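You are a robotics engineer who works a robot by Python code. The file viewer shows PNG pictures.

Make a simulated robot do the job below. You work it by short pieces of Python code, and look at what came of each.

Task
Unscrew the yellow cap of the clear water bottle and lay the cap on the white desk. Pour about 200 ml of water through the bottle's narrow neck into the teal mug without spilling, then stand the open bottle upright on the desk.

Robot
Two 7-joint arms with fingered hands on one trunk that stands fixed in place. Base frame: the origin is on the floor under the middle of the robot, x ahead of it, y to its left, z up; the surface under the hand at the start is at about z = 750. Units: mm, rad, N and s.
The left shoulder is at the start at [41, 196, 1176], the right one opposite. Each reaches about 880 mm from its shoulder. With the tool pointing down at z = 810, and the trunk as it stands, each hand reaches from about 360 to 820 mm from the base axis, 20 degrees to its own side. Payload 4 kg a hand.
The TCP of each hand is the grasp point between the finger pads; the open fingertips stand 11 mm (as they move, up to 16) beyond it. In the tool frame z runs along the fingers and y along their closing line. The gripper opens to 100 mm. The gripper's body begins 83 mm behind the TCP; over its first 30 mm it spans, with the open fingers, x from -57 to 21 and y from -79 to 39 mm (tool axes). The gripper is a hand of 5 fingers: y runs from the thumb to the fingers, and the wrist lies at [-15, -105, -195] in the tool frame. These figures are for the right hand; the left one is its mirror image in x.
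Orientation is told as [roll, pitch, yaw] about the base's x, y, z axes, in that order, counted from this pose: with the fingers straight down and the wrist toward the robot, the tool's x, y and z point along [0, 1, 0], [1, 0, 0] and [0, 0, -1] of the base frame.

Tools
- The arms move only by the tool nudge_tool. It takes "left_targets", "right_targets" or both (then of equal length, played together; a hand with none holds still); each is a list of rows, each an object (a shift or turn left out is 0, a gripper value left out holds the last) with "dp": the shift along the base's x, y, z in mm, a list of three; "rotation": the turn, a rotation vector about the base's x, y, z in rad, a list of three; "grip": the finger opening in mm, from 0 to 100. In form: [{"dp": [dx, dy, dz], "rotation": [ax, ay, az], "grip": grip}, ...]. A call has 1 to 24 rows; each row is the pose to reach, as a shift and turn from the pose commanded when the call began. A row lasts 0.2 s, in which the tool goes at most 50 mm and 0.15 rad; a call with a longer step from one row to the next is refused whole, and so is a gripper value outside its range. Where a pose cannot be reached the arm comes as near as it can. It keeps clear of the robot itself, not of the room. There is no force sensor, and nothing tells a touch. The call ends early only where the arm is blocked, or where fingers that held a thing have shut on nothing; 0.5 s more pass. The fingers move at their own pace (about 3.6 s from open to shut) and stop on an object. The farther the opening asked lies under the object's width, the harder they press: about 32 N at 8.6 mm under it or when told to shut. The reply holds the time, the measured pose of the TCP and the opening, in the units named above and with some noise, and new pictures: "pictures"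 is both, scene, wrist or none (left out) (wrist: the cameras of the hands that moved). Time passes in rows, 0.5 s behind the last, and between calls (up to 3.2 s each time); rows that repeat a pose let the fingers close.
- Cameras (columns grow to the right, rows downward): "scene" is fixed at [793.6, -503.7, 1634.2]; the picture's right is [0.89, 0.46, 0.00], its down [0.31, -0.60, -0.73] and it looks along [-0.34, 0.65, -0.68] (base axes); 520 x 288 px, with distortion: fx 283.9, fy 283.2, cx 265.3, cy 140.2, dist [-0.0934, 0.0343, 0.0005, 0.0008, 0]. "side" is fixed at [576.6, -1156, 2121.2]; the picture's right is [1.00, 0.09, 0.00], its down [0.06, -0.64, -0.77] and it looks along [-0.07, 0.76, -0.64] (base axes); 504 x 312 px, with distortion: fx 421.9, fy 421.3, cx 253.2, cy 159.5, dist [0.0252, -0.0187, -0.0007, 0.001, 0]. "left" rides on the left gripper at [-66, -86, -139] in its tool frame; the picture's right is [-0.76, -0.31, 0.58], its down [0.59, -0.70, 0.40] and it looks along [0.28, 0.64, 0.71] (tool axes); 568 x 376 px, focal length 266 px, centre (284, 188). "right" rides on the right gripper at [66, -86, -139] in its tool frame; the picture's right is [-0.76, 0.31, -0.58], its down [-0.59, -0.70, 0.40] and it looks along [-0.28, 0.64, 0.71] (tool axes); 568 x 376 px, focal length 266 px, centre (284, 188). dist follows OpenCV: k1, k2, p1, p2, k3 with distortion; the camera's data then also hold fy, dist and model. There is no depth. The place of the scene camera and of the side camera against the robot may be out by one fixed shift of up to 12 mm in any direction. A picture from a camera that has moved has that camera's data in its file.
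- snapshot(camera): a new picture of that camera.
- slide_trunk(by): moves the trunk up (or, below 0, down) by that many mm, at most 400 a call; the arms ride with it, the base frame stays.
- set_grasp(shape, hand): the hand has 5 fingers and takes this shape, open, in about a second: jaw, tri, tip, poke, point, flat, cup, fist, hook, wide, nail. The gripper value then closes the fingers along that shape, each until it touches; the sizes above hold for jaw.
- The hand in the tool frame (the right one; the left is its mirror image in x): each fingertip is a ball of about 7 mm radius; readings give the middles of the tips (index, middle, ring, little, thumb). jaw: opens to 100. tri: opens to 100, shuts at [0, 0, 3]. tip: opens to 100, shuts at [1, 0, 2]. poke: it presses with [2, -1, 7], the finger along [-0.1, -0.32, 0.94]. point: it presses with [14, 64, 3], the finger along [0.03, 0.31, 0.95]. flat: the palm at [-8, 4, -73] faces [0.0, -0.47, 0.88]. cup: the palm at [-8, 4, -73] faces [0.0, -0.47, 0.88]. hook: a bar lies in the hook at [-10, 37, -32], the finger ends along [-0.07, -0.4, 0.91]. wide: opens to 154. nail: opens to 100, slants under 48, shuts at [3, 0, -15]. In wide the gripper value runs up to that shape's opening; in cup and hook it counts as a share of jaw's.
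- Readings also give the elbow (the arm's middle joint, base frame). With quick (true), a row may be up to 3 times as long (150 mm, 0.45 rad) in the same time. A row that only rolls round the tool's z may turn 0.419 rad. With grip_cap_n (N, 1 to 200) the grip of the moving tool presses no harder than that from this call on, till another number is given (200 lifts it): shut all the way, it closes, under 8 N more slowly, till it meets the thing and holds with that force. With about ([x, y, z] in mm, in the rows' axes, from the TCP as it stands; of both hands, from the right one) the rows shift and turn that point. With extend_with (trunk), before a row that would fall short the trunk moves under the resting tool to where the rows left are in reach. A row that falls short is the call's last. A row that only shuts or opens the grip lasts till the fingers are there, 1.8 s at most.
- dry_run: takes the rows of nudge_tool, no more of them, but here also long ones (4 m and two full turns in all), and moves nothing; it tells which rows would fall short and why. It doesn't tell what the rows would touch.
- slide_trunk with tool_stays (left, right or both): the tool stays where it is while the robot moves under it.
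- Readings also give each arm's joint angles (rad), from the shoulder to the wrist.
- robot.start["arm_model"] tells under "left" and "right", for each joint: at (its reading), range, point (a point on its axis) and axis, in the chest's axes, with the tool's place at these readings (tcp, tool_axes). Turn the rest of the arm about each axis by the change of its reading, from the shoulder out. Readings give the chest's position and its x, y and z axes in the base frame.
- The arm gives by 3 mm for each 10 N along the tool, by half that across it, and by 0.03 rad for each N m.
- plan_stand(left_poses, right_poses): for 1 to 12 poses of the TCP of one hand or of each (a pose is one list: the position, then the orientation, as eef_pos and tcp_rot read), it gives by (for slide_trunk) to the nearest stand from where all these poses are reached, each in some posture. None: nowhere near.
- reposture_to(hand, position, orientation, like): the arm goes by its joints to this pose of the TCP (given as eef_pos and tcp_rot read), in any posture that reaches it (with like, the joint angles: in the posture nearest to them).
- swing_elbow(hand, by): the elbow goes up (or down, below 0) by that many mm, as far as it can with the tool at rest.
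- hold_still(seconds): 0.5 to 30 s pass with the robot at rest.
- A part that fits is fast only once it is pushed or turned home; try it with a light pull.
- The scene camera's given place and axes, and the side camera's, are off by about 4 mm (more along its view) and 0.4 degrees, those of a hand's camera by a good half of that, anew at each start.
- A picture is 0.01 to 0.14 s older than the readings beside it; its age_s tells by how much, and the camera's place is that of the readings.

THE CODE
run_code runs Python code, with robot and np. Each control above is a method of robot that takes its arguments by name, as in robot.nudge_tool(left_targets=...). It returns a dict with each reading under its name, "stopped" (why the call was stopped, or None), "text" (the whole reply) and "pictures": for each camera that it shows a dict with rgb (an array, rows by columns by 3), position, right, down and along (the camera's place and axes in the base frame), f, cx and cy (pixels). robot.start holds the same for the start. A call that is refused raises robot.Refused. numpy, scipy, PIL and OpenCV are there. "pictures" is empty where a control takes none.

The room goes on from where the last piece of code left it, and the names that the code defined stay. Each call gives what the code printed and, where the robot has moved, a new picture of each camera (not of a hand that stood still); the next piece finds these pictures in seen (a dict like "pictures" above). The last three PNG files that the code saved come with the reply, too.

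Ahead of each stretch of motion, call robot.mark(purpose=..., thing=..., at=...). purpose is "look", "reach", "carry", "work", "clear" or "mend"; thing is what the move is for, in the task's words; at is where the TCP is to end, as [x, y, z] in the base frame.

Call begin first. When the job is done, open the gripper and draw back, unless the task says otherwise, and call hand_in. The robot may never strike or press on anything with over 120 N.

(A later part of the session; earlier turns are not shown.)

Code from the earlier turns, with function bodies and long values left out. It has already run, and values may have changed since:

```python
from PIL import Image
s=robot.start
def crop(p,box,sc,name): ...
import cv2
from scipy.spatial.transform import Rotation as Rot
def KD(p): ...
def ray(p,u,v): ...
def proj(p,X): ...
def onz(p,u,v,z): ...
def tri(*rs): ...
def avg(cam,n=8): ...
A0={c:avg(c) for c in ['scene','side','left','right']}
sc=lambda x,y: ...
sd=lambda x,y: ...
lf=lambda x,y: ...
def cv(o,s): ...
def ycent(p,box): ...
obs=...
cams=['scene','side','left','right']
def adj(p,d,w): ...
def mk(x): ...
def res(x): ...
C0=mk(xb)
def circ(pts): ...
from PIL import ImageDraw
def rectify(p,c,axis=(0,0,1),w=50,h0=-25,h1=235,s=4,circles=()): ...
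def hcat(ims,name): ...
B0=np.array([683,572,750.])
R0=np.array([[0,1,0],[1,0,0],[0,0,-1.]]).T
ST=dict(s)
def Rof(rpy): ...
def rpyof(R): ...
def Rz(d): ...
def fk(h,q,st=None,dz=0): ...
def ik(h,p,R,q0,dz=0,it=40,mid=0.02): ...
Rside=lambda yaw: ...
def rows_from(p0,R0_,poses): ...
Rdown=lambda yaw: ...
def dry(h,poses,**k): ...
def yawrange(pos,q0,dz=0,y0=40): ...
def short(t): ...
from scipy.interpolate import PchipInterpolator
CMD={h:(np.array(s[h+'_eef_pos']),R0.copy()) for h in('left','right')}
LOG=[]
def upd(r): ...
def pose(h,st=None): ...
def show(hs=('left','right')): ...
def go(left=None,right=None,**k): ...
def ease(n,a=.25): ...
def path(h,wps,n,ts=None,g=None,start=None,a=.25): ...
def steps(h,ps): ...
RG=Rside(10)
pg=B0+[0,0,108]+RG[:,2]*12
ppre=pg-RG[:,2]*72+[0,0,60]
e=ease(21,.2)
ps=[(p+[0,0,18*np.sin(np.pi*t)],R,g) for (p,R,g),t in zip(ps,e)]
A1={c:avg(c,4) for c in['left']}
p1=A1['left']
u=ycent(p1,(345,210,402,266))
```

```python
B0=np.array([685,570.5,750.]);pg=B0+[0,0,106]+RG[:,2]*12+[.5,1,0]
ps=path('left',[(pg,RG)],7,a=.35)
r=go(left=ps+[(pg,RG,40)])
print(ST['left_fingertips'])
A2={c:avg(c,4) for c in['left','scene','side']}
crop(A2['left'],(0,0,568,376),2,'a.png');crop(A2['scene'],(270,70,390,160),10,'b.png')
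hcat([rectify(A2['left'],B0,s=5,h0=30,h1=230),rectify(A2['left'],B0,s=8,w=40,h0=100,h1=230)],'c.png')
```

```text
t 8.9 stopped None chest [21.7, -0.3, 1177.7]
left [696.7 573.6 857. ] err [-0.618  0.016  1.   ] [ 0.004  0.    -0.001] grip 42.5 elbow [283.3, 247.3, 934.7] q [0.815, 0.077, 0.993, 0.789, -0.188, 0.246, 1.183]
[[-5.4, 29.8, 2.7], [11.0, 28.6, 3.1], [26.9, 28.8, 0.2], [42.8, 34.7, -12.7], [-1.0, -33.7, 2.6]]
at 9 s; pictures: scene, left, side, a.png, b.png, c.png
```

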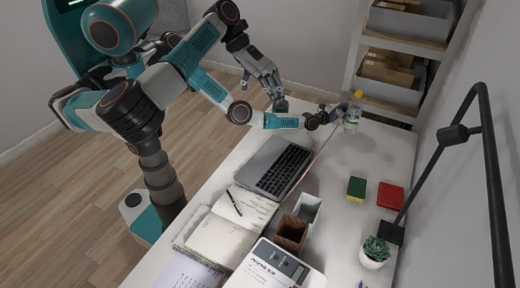

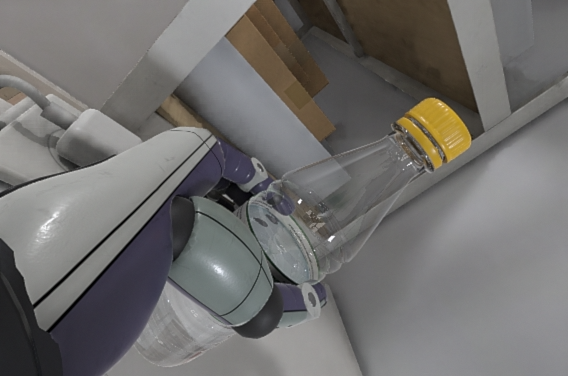

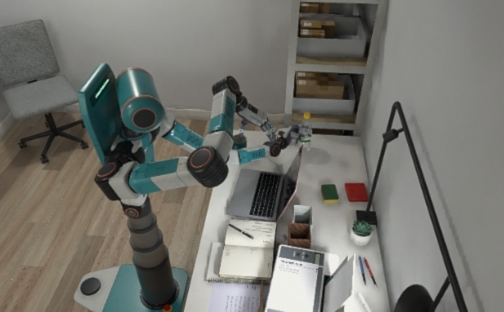

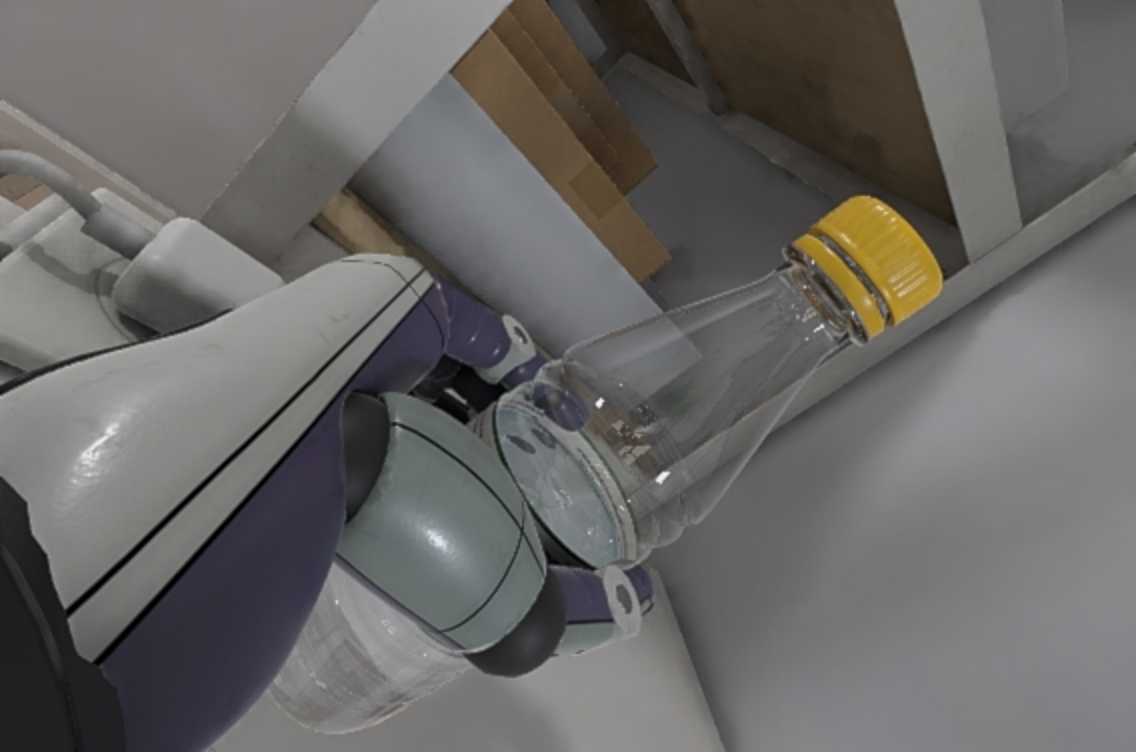

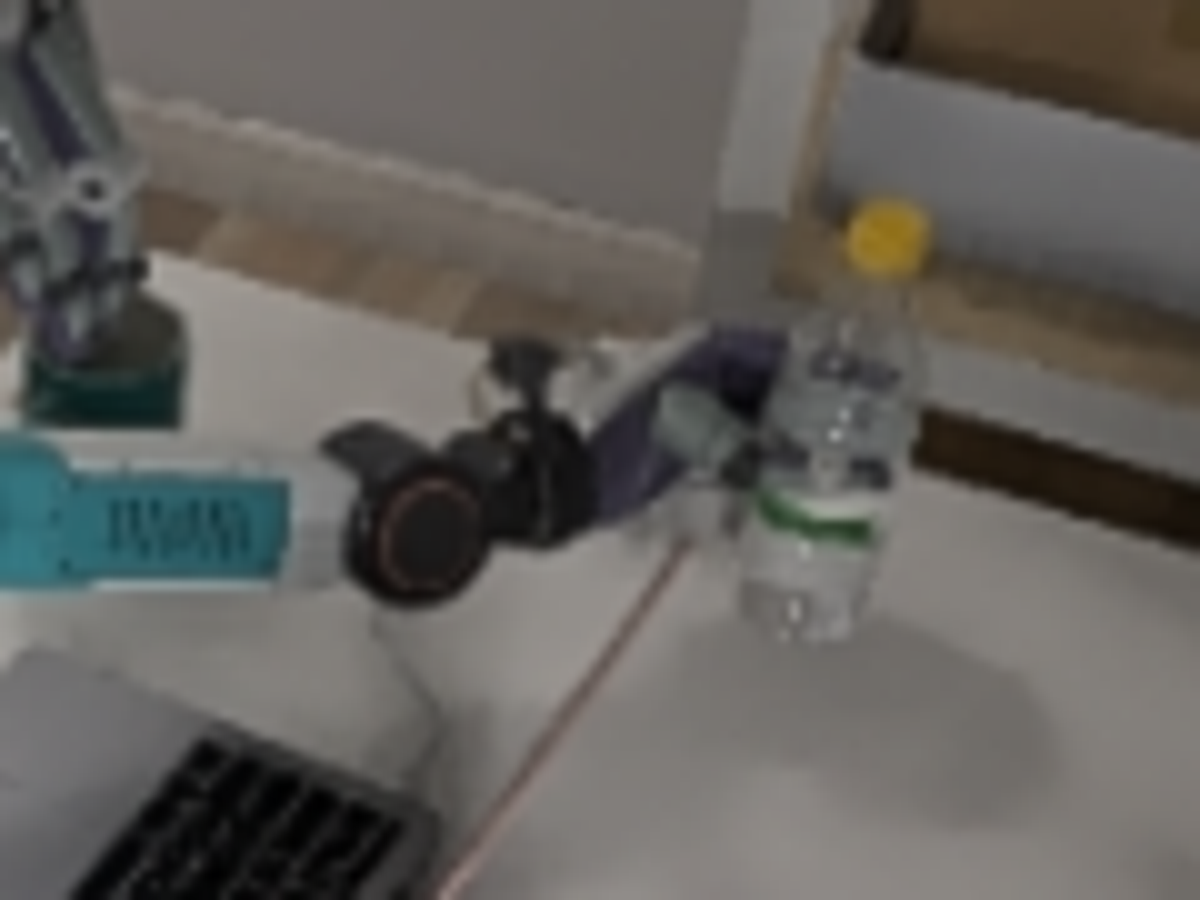

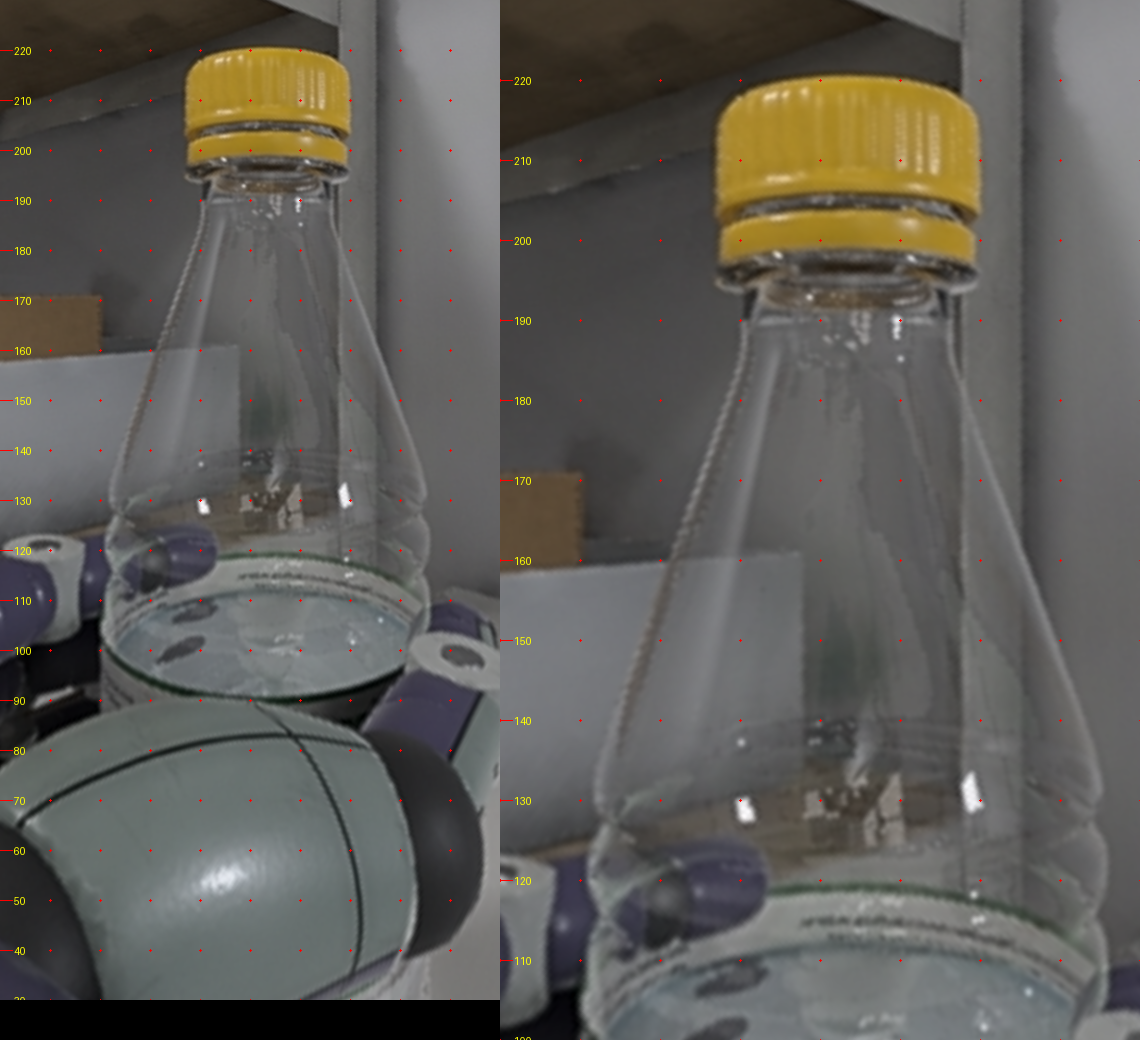

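```python
robot.mark(purpose='carry',thing='clear water bottle',at=[325,160,915])
plift=pg+[-25,-25,75]
ps=[(pg,RG,0)]+path('left',[(pg+[-2,-3,35],RG),(plift,RG)],6,a=.4)
r=go(left=ps)
print(ST['left_fingertips'])
A3={c:avg(c,4) for c in['left','scene','side']};S3=dict(ST)
crop(A3['left'],(0,0,568,376),2,'a.png');crop(A3['scene'],(270,60,390,150),10,'b.png')
Bn=B0+plift-pg
hcat([rectify(A3['left'],Bn,s=5,h0=30,h1=230),rectify(dict(C0['scene'],rgb=A3['scene']['rgb']),Bn,s=4),rectify(dict(C0['side'],rgb=A3['side']['rgb']),Bn,s=4)],'c.png')
```

```text
t 10.8 stopped None chest [21.9, -0.2, 1177.7]
left [673.4 548.4 931.7] err [ 1.082 -0.184  0.7  ] [ 0.001 -0.    -0.001] grip 39.3 elbow [273.7, 185.1, 921.1] q [0.763, -0.105, 0.958, 1.271, -0.187, -0.063, 1.152]
[[-6.2, 28.6, 3.9], [10.6, 28.6, 3.7], [28.3, 28.0, 0.2], [43.6, 31.0, -12.4], [-1.2, -34.0, 3.8]]
at 11 s; pictures: scene, left, side, a.png, b.png, c.png
```

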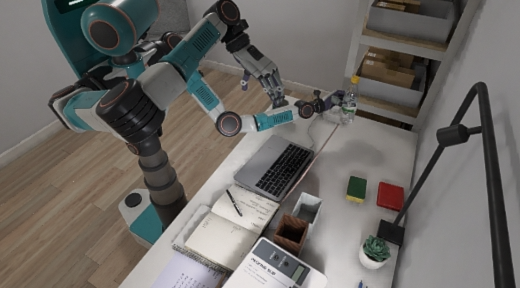

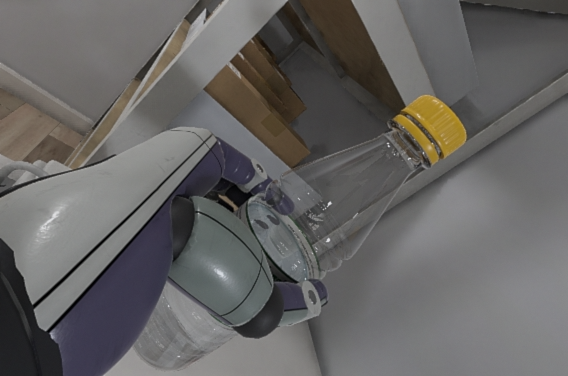

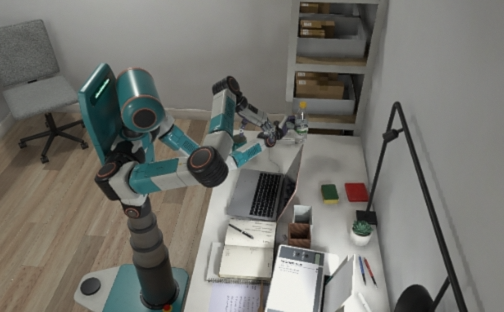

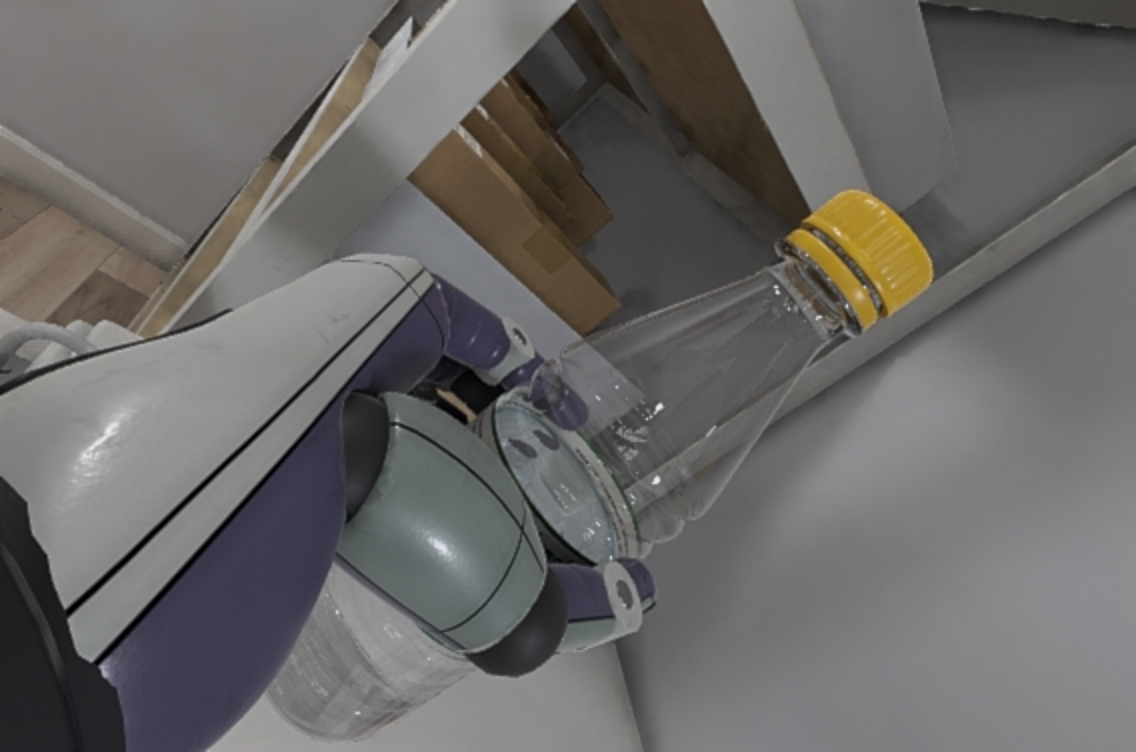

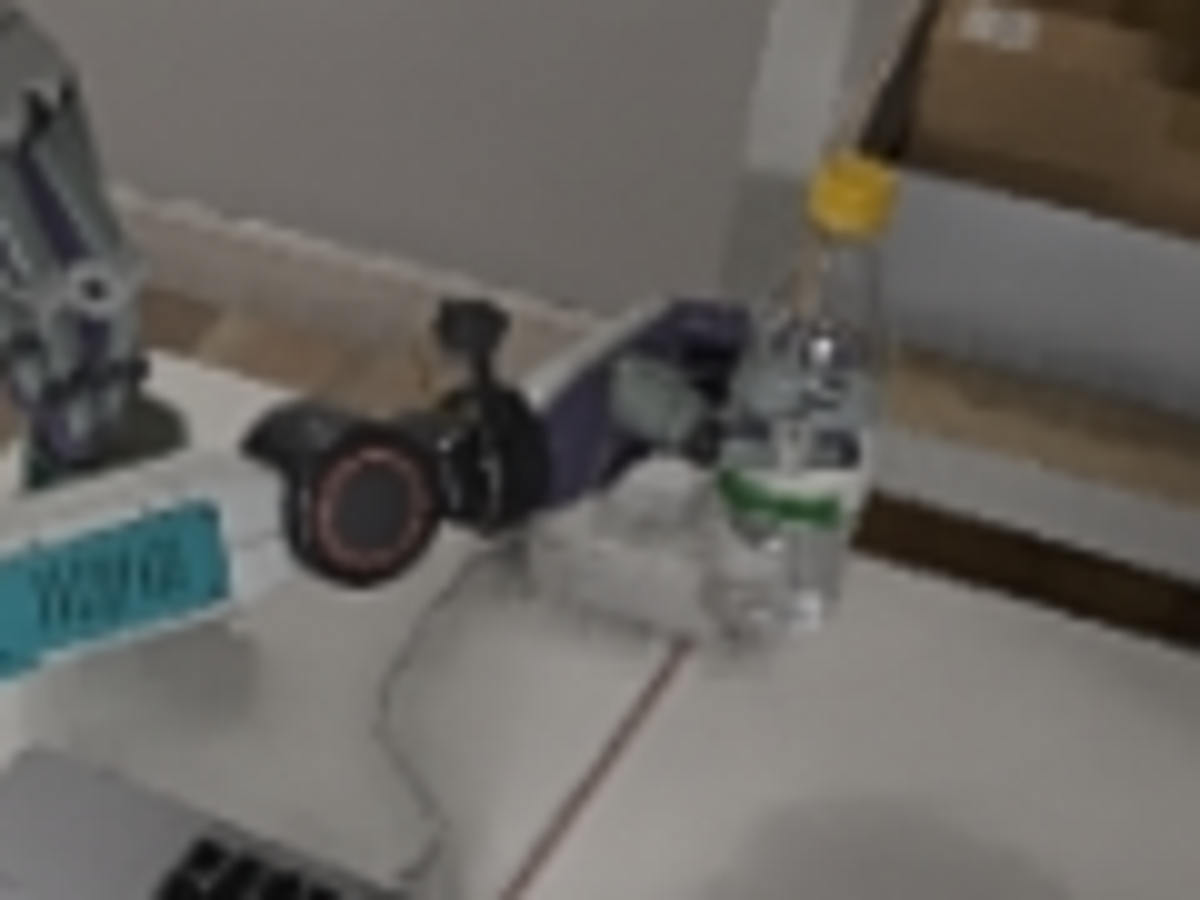

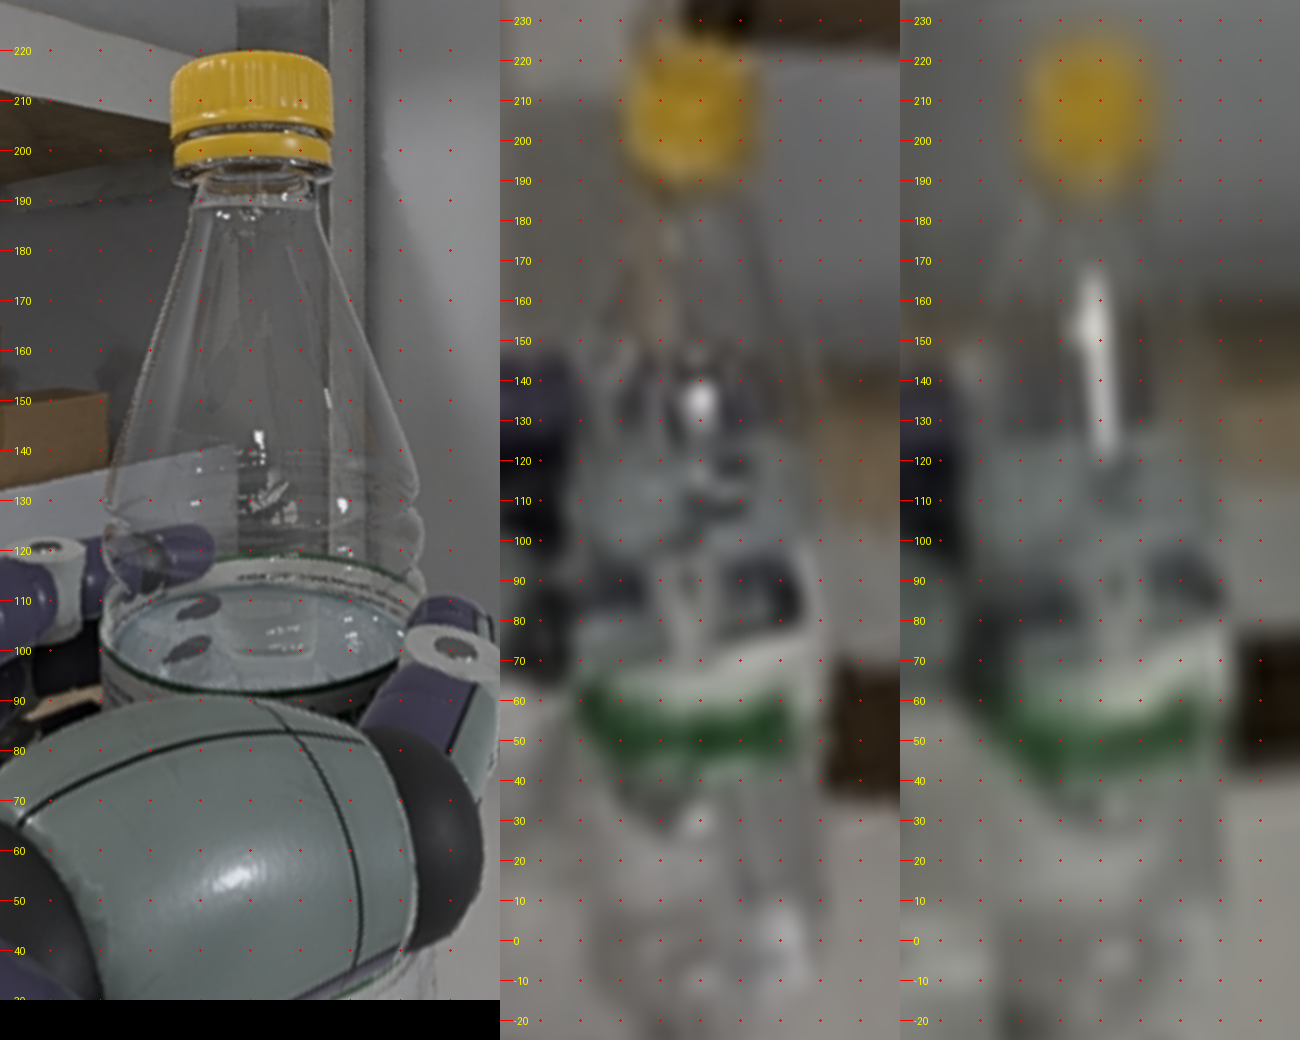

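```python
import re
for pos in[(315,170,990),(315,130,990),(315,90,990),(335,120,990),(315,130,1030)]:
    ys=list(range(-15,-346,-15))
    t=short(dry('right',[(pos,Rdown(y),60) for y in ys]));print(pos,'cw',t[:230])
    for y0 in(-130,-190,-270):
        a=list(np.linspace(0,y0,6)[1:])+list(np.linspace(y0,90,16)[1:])
        print('   ',y0,short(dry('right',[(np.array(pos)+[0,0,60*(i<4)],Rdown(y),60) for i,y in enumerate(a)]))[:230])
```

```text
(315, 170, 990) cw right hand would fall short: row 1, 2, 3, 4, 5, 6, 7, 8, 9, 10, 11, 12, 13, 14, 15, 16, 17, 18, 19, 20, 21, 22, 23 (row 1: the arm would meet the other arm; short by 28.0 mm and 0.035 rad; the last pose is in reach with the trunk 
    -130 right hand would fall short: row 5, 11, 12, 13, 14, 15, 16, 17, 18, 19, 20 (row 5: the arm would meet the other arm; short by 4.0 mm and 0.035 rad; another posture of the arm reaches the last pose; with extend_with the robot looks
    -190 right hand would fall short: row 5, 6, 7, 8, 9, 13, 14, 15, 16, 17, 18, 19, 20 (row 5: the arm would meet the other arm; short by 35.0 mm and 3.229 rad; another posture of the arm reaches the last pose; with extend_with the robot 
    -270 right hand would fall short: row 4, 5, 6, 7, 8, 9, 10, 11, 12, 13, 14, 15, 16, 17 (row 4: joint 7 at its end (1 is at the shoulder); short by 0.0 mm and 0.82 rad; another posture of the arm reaches the last pose; with extend_with 
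(315, 130, 990) cw right hand would fall short: row 1, 2, 3, 4, 5, 6, 7, 8, 9, 10, 11, 12, 13, 14, 15, 16, 17, 18 (row 1: the arm would meet the other arm; short by 12.0 mm and 0.017 rad; another posture of the arm reaches the last pose; with extend
    -130 right hand would fall short: row 9, 10, 11, 12, 13, 14, 15, 16, 17, 18, 19, 20 (row 9: the arm would meet the other arm; short by 1.0 mm and 0.297 rad; another posture of the arm reaches the last pose; with extend_with the robot l
    -190 right hand would fall short: row 5, 6, 7, 8, 9, 10, 11, 12, 13, 14, 15 (row 5: joint 7 at its end (1 is at the shoulder); short by 14.0 mm and 1.309 rad; another posture of the arm reaches the last pose; with extend_with the robot
    -270 right hand would fall short: row 4, 5, 6, 7, 8, 9, 10, 11, 12, 13, 14, 15, 16 (row 4: joint 7 at its end (1 is at the shoulder); short by 1.0 mm and 0.838 rad; another posture of the arm reaches the last pose; with extend_with the
(315, 90, 990) cw every row is in reach
    -130 every row is in reach
    -190 right hand would fall short: row 5, 6 (row 5: joint 7 at its end (1 is at the shoulder); short by 14.0 mm and 1.344 rad; another posture of the arm reaches the last pose; with extend_with the robot looks for a place from which the
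    -270 right hand would fall short: row 4, 5, 6, 7, 8, 9 (row 4: joint 7 at its end (1 is at the shoulder); short by 1.0 mm and 0.873 rad; another posture of the arm reaches the last pose; with extend_with the robot looks for a place fro
(335, 120, 990) cw every row is in reach
    -130 every row is in reach
    -190 right hand would fall short: row 5, 6 (row 5: joint 7 at its end (1 is at the shoulder); short by 14.0 mm and 1.361 rad; another posture of the arm reaches the last pose; with extend_with the robot looks for a place from which the
    -270 right hand would fall short: row 4, 5, 6, 7, 8, 9 (row 4: joint 7 at its end (1 is at the shoulder); short by 1.0 mm and 0.908 rad; another posture of the arm reaches the last pose; with extend_with the robot looks for a place fro
(315, 130, 1030) cw right hand would fall short: row 13, 14, 15, 16, 17 (row 13: joint 7 at its end (1 is at the shoulder); short by 1.0 mm and 1.222 rad; another posture of the arm reaches the last pose; with extend_with the robot looks for a place 
    -130 every row is in reach
    -190 right hand would fall short: row 5, 6 (row 5: joint 7 at its end (1 is at the shoulder); short by 14.0 mm and 1.309 rad; another posture of the arm reaches the last pose; with extend_with the robot looks for a place from which the
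    -270 right hand would fall short: row 4, 5, 6, 7, 8, 9 (row 4: joint 7 at its end (1 is at the shoulder); short by 0.0 mm and 0.838 rad; another posture of the arm reaches the last pose; with extend_with the robot looks for a place fro
at 11 s; pictures: scene, side
```

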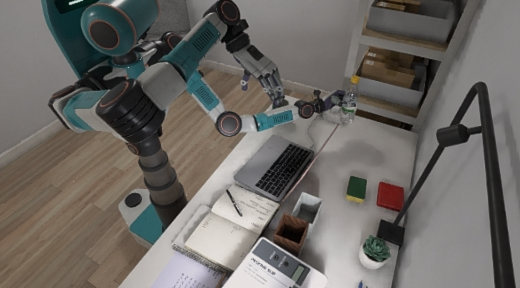

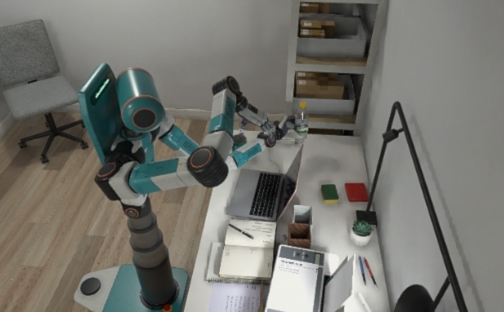

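```python
def rows_from(p0,R0_,poses):
    out=[];prev=np.zeros(3)
    for p,R,g in poses:
        v=Rot.from_matrix(R@R0_.T).as_rotvec();n=np.linalg.norm(v)
        if n>1e-6:
            v2=v*(1-2*np.pi/n)
            if np.linalg.norm(v2-prev)<np.linalg.norm(v-prev):v=v2
        prev=v
        r={'dp':[float(x) for x in np.array(p)-p0],'rotation':[float(x) for x in v]}
        if g is not None:r['grip']=float(g)
        out.append(r)
    return out
def dry2(l,r_):
    n=max(len(l),len(r_));l=l+[l[-1]]*(n-len(l));r_=r_+[r_[-1]]*(n-len(r_))
    t=robot.dry_run(left_targets=rows_from(*CMD['left'],l),right_targets=rows_from(*CMD['right'],r_))['text']
    return ' | '.join(x[:220] for x in t.split('\n') if 'fingertips' not in x)
for xy in[(320,110),(335,120),(320,90)]:
  for yl in(-70,-85):
    RL=Rside(yl);pl=np.r_[xy,886]+RL[:,2]*14
    l=path('left',[((520,400,950),Rside(-25)),(pl,RL)],6)
    a=list(np.linspace(0,-210,8)[1:])+list(np.linspace(-210,90,16))
    rr=[(np.r_[xy,990+70*(i<7)],Rdown(y),60) for i,y in enumerate(a)]
    print(xy,yl,dry2(l,rr))
q=np.array(ST['right_joint angles'])
for y in range(0,-271,-15):
    q,e=ik('right',np.array([325,110,990.]),Rdown(y),q,it=60);print(y,q,round(e,4),fk('right',q)[2][3])
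```

```text
(320, 110) -70 every row is in reach
(320, 110) -85 every row is in reach
(335, 120) -70 every row is in reach
(335, 120) -85 every row is in reach
(320, 90) -70 every row is in reach
(320, 90) -85 every row is in reach
0 [ 1.813  0.026 -1.645  2.244 -2.001  1.797 -0.955] 0.0 [ 380.679 -175.427 1232.659]
-15 [ 1.888 -0.057 -1.684  2.159 -1.844  1.834 -0.699] 0.0 [ 372.983 -146.888 1255.827]
-30 [ 1.957 -0.128 -1.723  2.06  -1.671  1.836 -0.478] 0.0 [ 362.86  -122.985 1276.267]
-45 [ 2.014 -0.185 -1.763  1.954 -1.497  1.823 -0.29 ] 0.0 [ 352.771 -104.099 1291.388]
-60 [ 2.051 -0.228 -1.802  1.847 -1.331  1.809 -0.126] 0.0 [ 344.898  -90.39  1300.253]
-75 [ 2.069 -0.254 -1.84   1.745 -1.178  1.798  0.027] 0.0 [ 340.489  -81.987 1303.446]
-90 [ 2.07  -0.264 -1.872  1.655 -1.038  1.788  0.183] 0.0 [ 339.83   -79.053 1302.308]
-105 [ 2.057 -0.257 -1.898  1.582 -0.913  1.772  0.347] 0.0 [ 342.506  -81.753 1298.364]
-120 [ 2.038 -0.231 -1.915  1.53  -0.806  1.741  0.522] 0.0 [ 347.66   -90.172 1293.051]
-135 [ 2.016 -0.189 -1.922  1.505 -0.717  1.689  0.706] 0.0 [ 354.179 -104.189 1287.573]
-150 [ 1.995 -0.132 -1.923  1.508 -0.648  1.61   0.896] 0.0 [ 360.831 -123.365 1282.845]
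-165 [ 1.98  -0.062 -1.92   1.539 -0.6    1.504  1.09 ] 0.0 [ 366.386 -146.815 1279.537]
-180 [ 1.973  0.015 -1.918  1.596 -0.573  1.37   1.286] 0.0 [ 369.742 -173.139 1278.256]
-195 [ 1.978  0.094 -1.922  1.673 -0.565  1.213  1.486] 0.0 [ 370.064 -200.395 1279.846]
-210 [ 1.999  0.168 -1.94   1.766 -0.576  1.034  1.693] 0.0 [ 366.838 -226.061 1285.761]
-225 [ 2.044  0.227 -1.981  1.869 -0.601  0.835  1.914] 0.0 [ 359.682 -246.779 1298.545]
-240 [ 2.129  0.256 -2.057  1.977 -0.631  0.615  2.153] 0.0 [ 347.588 -257.477 1322.306]
-255 [ 2.268  0.228 -2.178  2.082 -0.628  0.366  2.393] 0.0 [ 327.293 -249.758 1361.309]
-270 [ 2.444  0.125 -2.315  2.179 -0.516  0.107  2.573] 0.0 [ 295.13  -217.128 1408.689]
at 11 s; pictures: scene, side
```

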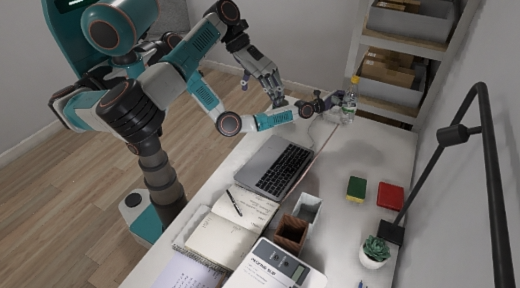

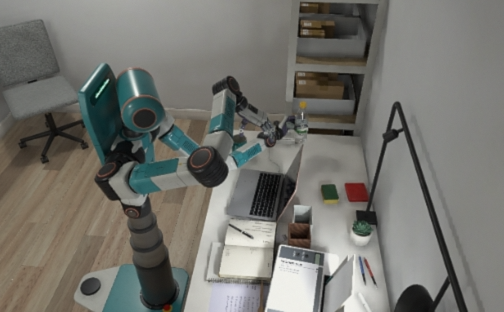

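```python
XY=np.array([320,110.]);RL=Rside(-75);pl=np.r_[XY,886]+RL[:,2]*14
l=path('left',[((520,400,948),Rside(-28)),(pl,RL)],22,g=0)
e=ease(22);p0=CMD['right'][0]
rr=[(np.r_[p0[:2]+(XY-p0[:2])*t,p0[2]+(1045-p0[2])*t**2.5],Rdown(-225*t),max(56,100-6*(i+1))) for i,t in enumerate(e)]
t=dry2(l,rr);print(steps('left',l),steps('right',rr),t)
if t.startswith('every'):
    robot.mark(purpose='reach',thing='yellow cap',at=[320,110,990])
    r=robot.set_grasp(shape='tri',hand='right');upd(r);print(r['right_fingertips'],r['right_eef_pos'],r['right_tcp_rot'])
    robot.mark(purpose='carry',thing='clear water bottle',at=pl.tolist())
    try:
        r=go(left=l,right=rr);print(ST['right_fingertips'])
    except robot.Refused as ex:print('refused',ex)
```

```text
(np.float64(35.71170958153321), 0.10927488135533199) (np.float64(18.254942234730652), 0.23799944345377322) every row is in reach
[[8.0, 55.3, 0.2], [-8.5, 57.6, 4.0], [-24.6, -14.8, -35.7], [-34.8, -13.5, -41.6], [-0.2, -57.8, 3.2]] [479.2, 87.9, 1183.6] [0.0, 0.002, -0.004]
refused row 4 steps farther than a row can; nothing moved
at 12 s; pictures: scene, side
```

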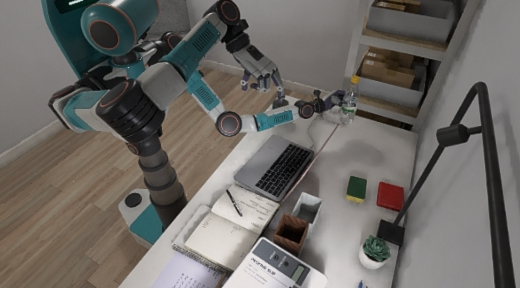

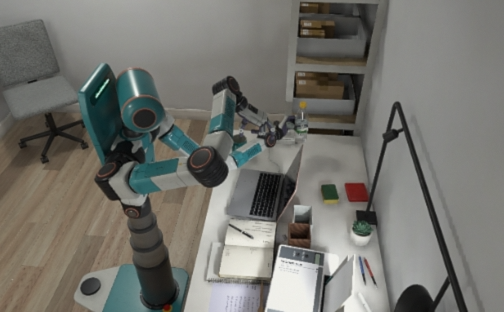

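```python
l=path('left',[((520,400,948),Rside(-28)),(pl,RL)],24,g=0)
e=ease(24);e2=ease(24,.08)
rr=[(np.r_[p0[:2]+(XY-p0[:2])*t,p0[2]+(1045-p0[2])*t**2.5],Rdown(-185*t2),max(56,100-6*(i+1))) for i,(t,t2) in enumerate(zip(e,e2))]
t=dry2(l,rr);print(steps('left',l),steps('right',rr),t)
if t.startswith('every'):
    robot.mark(purpose='carry',thing='clear water bottle',at=pl.tolist())
    r=go(left=l,right=rr);print(ST['right_fingertips'],ST['left_fingertips'])
    A4={c:avg(c,5) for c in cams};S4=dict(ST)
    crop(A4['left'],(0,0,568,376),2,'a.png');crop(A4['right'],(0,0,568,376),2,'b.png')
    def cal(A): return {c:(dict(C0[c],rgb=A[c]['rgb']) if c in('scene','side') else A[c]) for c in A}
    Bn=np.r_[XY,780]
    hcat([rectify(p,Bn,s=4,w=45) for p in cal(A4).values()],'c.png')
```

```text
(np.float64(32.897827109050766), 0.10053788921022476) (np.float64(16.540029544784304), 0.1462345614216268) every row is in reach
t 16.9 stopped None chest [21.4, -0.1, 1177.5]
left [324.6  98.6 887.9] err [0.977 2.123 1.9  ] [-0.004 -0.001  0.002] grip 38.7 elbow [-75.8, 437.5, 958.3] q [-0.546, 0.81, -0.284, 2.264, 0.476, 0.202, 1.52]
right [ 322.   108.8 1044.6] err [ 2.  -1.2 -0.4] [-0.003  0.001 -0.002] grip 56.0 elbow [369.5, -196.5, 1279.0] q [1.958, 0.087, -1.737, 1.618, -0.609, 1.456, 1.485]
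[[8.9, 35.1, 4.1], [-8.6, 35.7, 3.7], [-23.9, -16.1, -40.4], [-33.4, -15.5, -48.8], [0.3, -36.0, 3.2]] [[-6.9, 29.2, 4.5], [10.6, 28.6, 3.7], [27.4, 29.4, 0.9], [41.6, 32.1, -12.4], [0.0, -33.6, 3.4]]
at 17 s; pictures: scene, right, left, side, a.png, b.png, c.png
```

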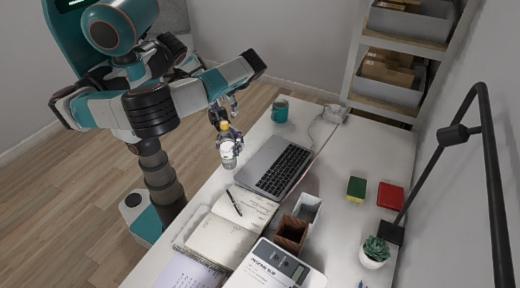

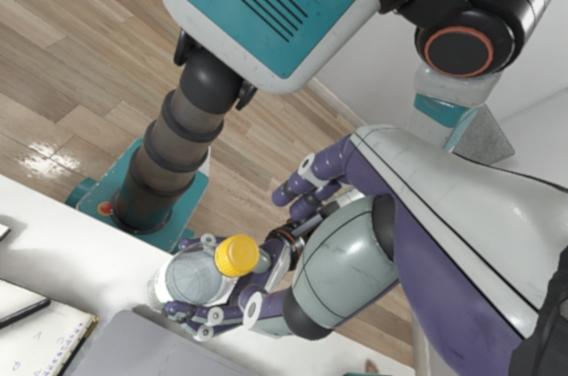

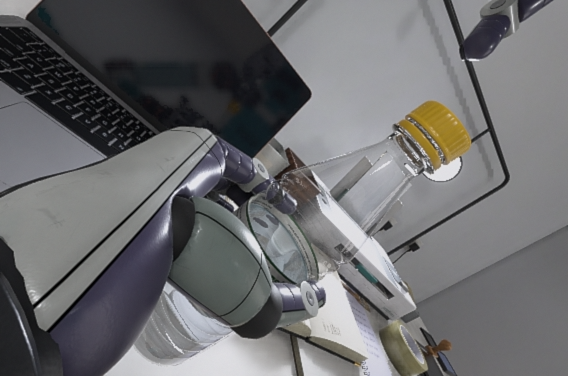

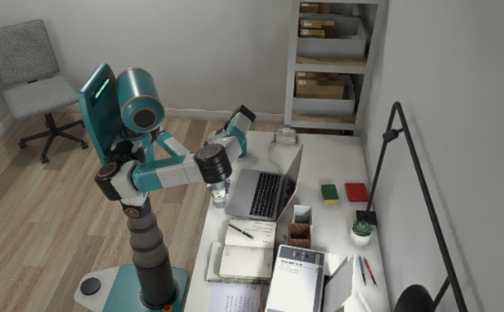

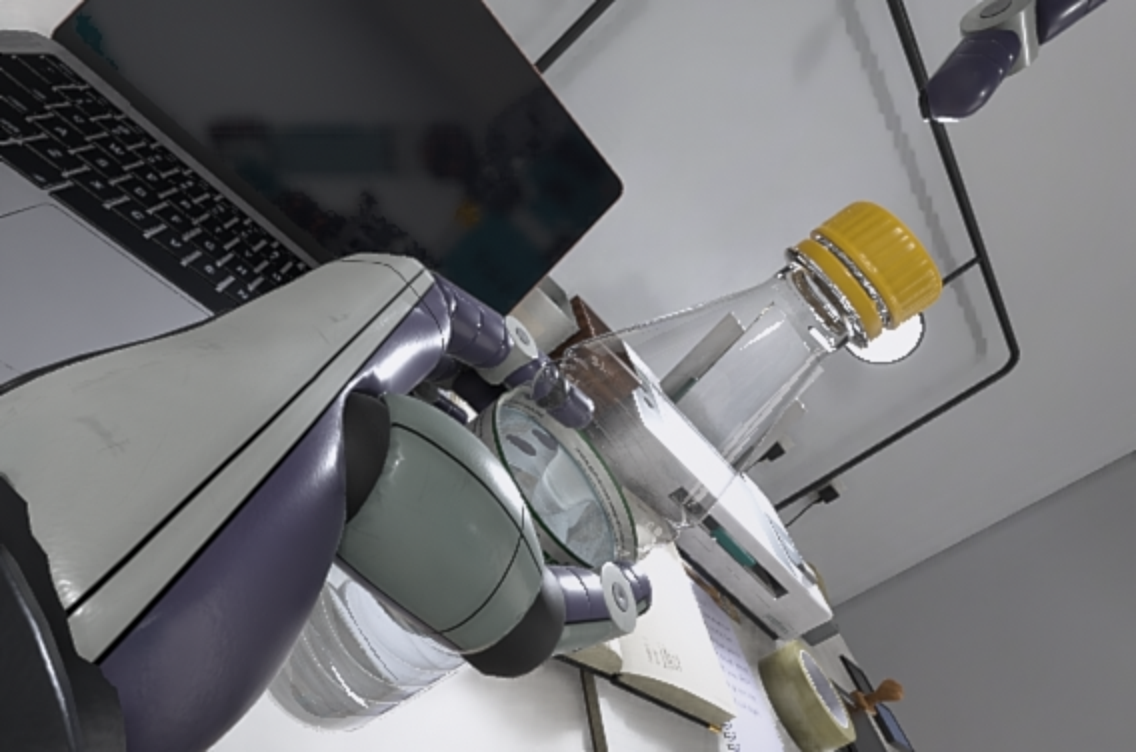

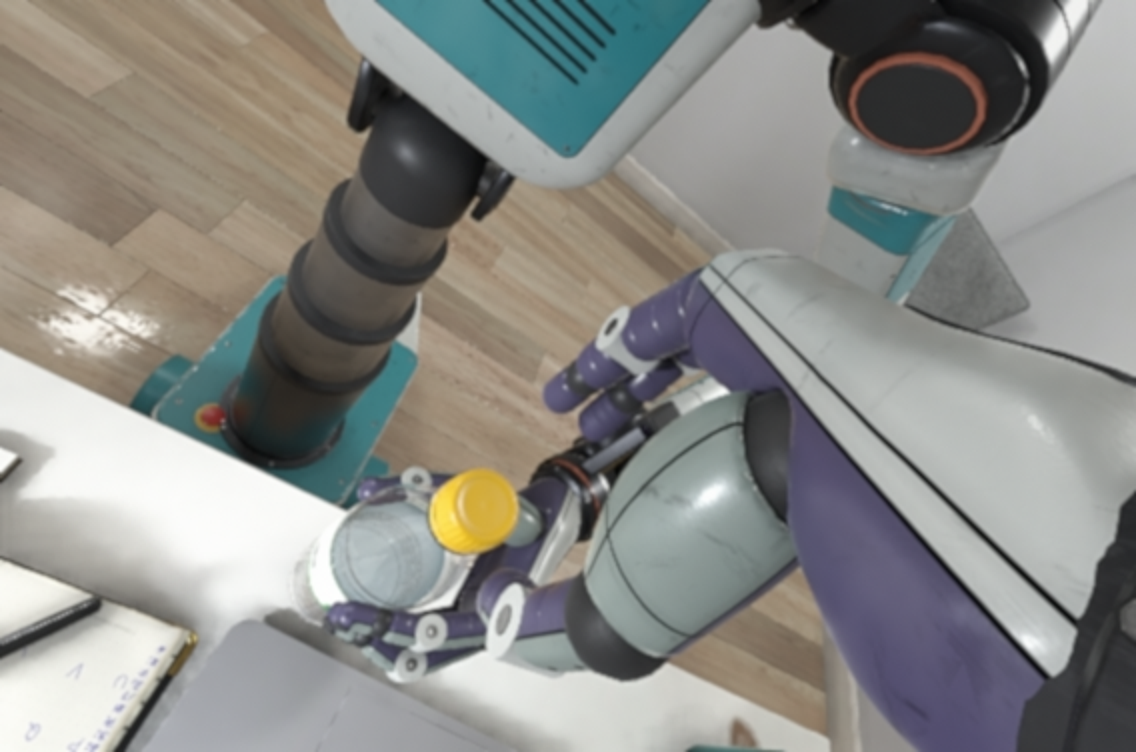

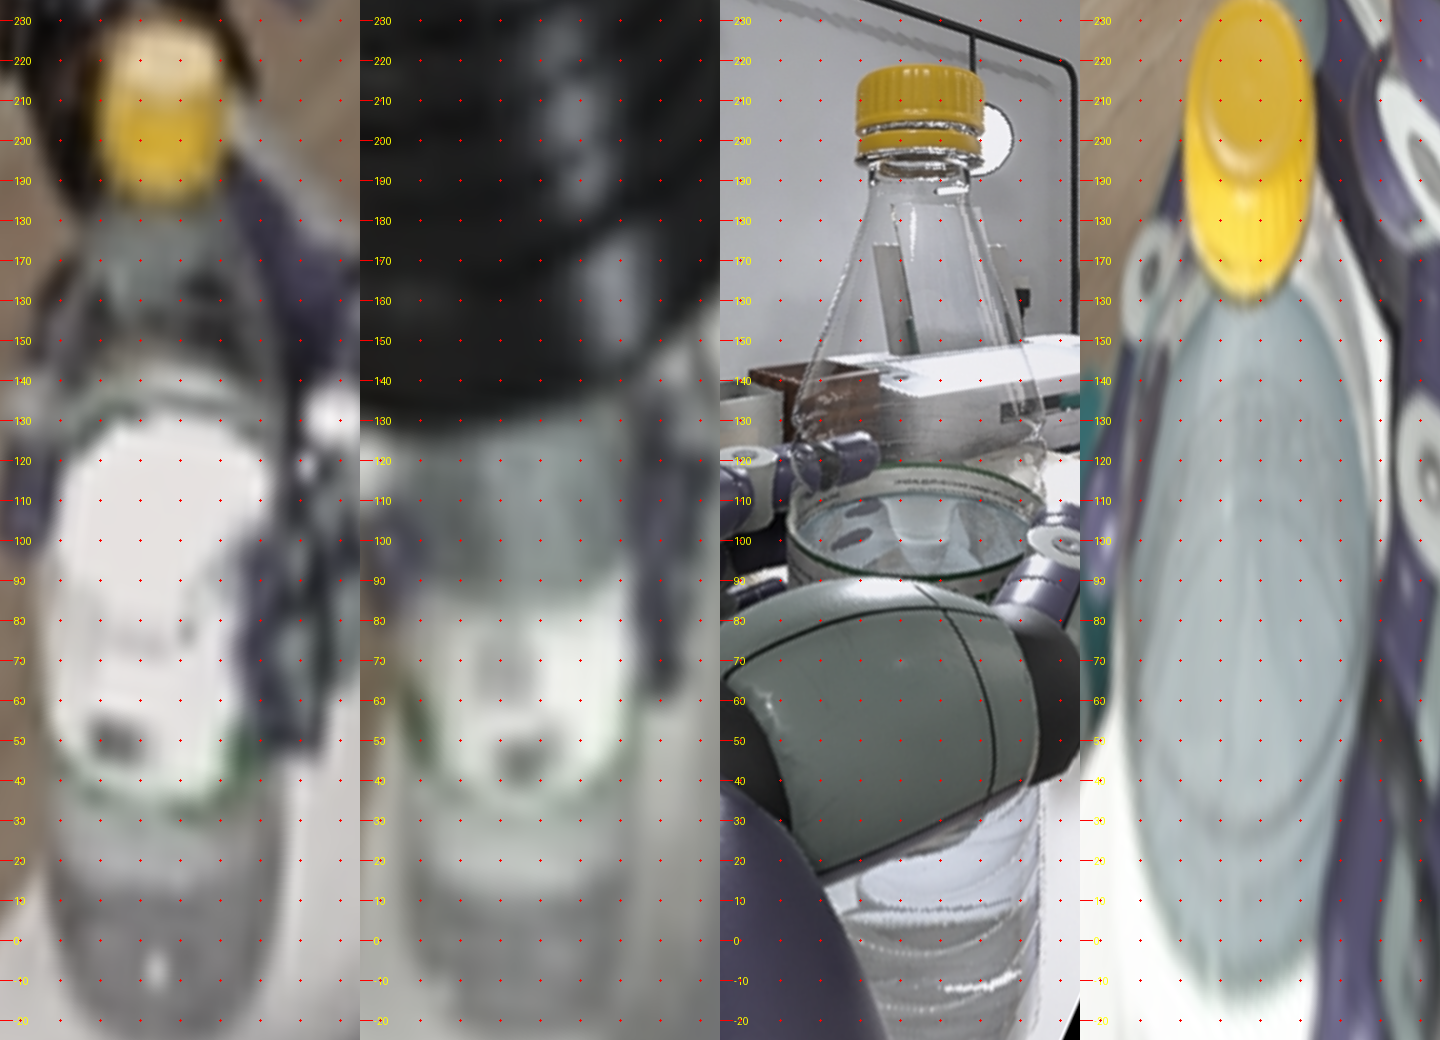

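```python
C4=cal(A4)
def ymask(p,box):
    hsv=cv2.cvtColor(np.array(p['rgb'],np.uint8),cv2.COLOR_RGB2HSV).astype(float)
    m=(hsv[...,0]>15)&(hsv[...,0]<32)&(hsv[...,1]>95)&(hsv[...,2]>80)
    mm=np.zeros_like(m);mm[box[1]:box[3],box[0]:box[2]]=1;m&=mm
    pts=np.argwhere(m)[:,::-1];hull=cv2.convexHull(pts.astype(np.int32));M_=cv2.moments(hull);return M_['m10']/M_['m00'],M_['m01']/M_['m00']
uL=ymask(C4['left'],(390,95,478,176));uR=ymask(C4['right'],(210,228,264,282));uS=ymask(C4['scene'],(215,118,235,136))
print(uL,uR,uS)
print(tri(ray(C4['left'],*uL),ray(C4['right'],*uR)),tri(ray(C4['left'],*uL),ray(C4['right'],*uR),ray(C4['scene'],*uS)))
def tips(h,st=None):
    p,R=pose(h,st);return p+np.array((st or ST)[h+'_fingertips'])@R.T
def overlay(p,box,sc,pts=(),balls=()):
    im=Image.fromarray(np.array(p['rgb'],np.uint8)).crop(box);im=im.resize((im.width*sc,im.height*sc),Image.BICUBIC);d=ImageDraw.Draw(im)
    def dot(X,col):
        for u,v in proj(p,X):
            x,y=(u+.5-box[0])*sc,(v+.5-box[1])*sc;d.ellipse([x-1,y-1,x+1,y+1],fill=col)
    if len(pts):dot(pts,(255,0,0))
    for b in balls:
        n=b-p['position'];n/=np.linalg.norm(n);a=np.cross(n,[.1,.2,1]);a/=np.linalg.norm(a);c=np.cross(n,a);t=np.linspace(0,6.28,24)[:,None]
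        if n@p['along']>.2:dot(b+7*(np.cos(t)*a+np.sin(t)*c),(0,255,0))
    return im
def ring(c,ax,h,r,n=36):
    ax=np.array(ax,float);a=np.cross(ax,[.3,.9,.1]);a/=np.linalg.norm(a);b=np.cross(ax,a);t=np.linspace(0,2*np.pi,n,endpoint=False)[:,None]
    return np.array(c)+ax*h+r*(np.cos(t)*a+np.sin(t)*b)
cc=tri(ray(C4['left'],*uL),ray(C4['right'],*uR))[0]
pts=np.r_[ring(cc,[0,0,1],10,14),ring(cc,[0,0,1],-4,15.6),ring(cc,[0,0,1],-10,15.4),ring(cc,[0,0,1],-98,31.5)]
bl=list(tips('right')[[0,1,4]])+list(tips('left')[[0,4]])
hcat([overlay(C4['right'],(130,150,340,360),5,pts,bl)],'a.png');hcat([overlay(C4['left'],(220,0,568,340),3,pts,bl)],'b.png')
print(C4['right']['position'],C4['left']['position'])
```

```text
(436.44671161580317, 132.38354625029572) (236.748376986792, 255.15536154018355) (223.74252873563216, 125.08275862068966)
(array([318.978, 105.721, 988.41 ]), [1.3, 1.3]) (array([318.338, 105.699, 988.332]), [0.8, 1.8, 1.0])
[ 401.9   35.7 1185.4] [203.7 209.2 950.7]
at 17 s; pictures: a.png, b.png
```

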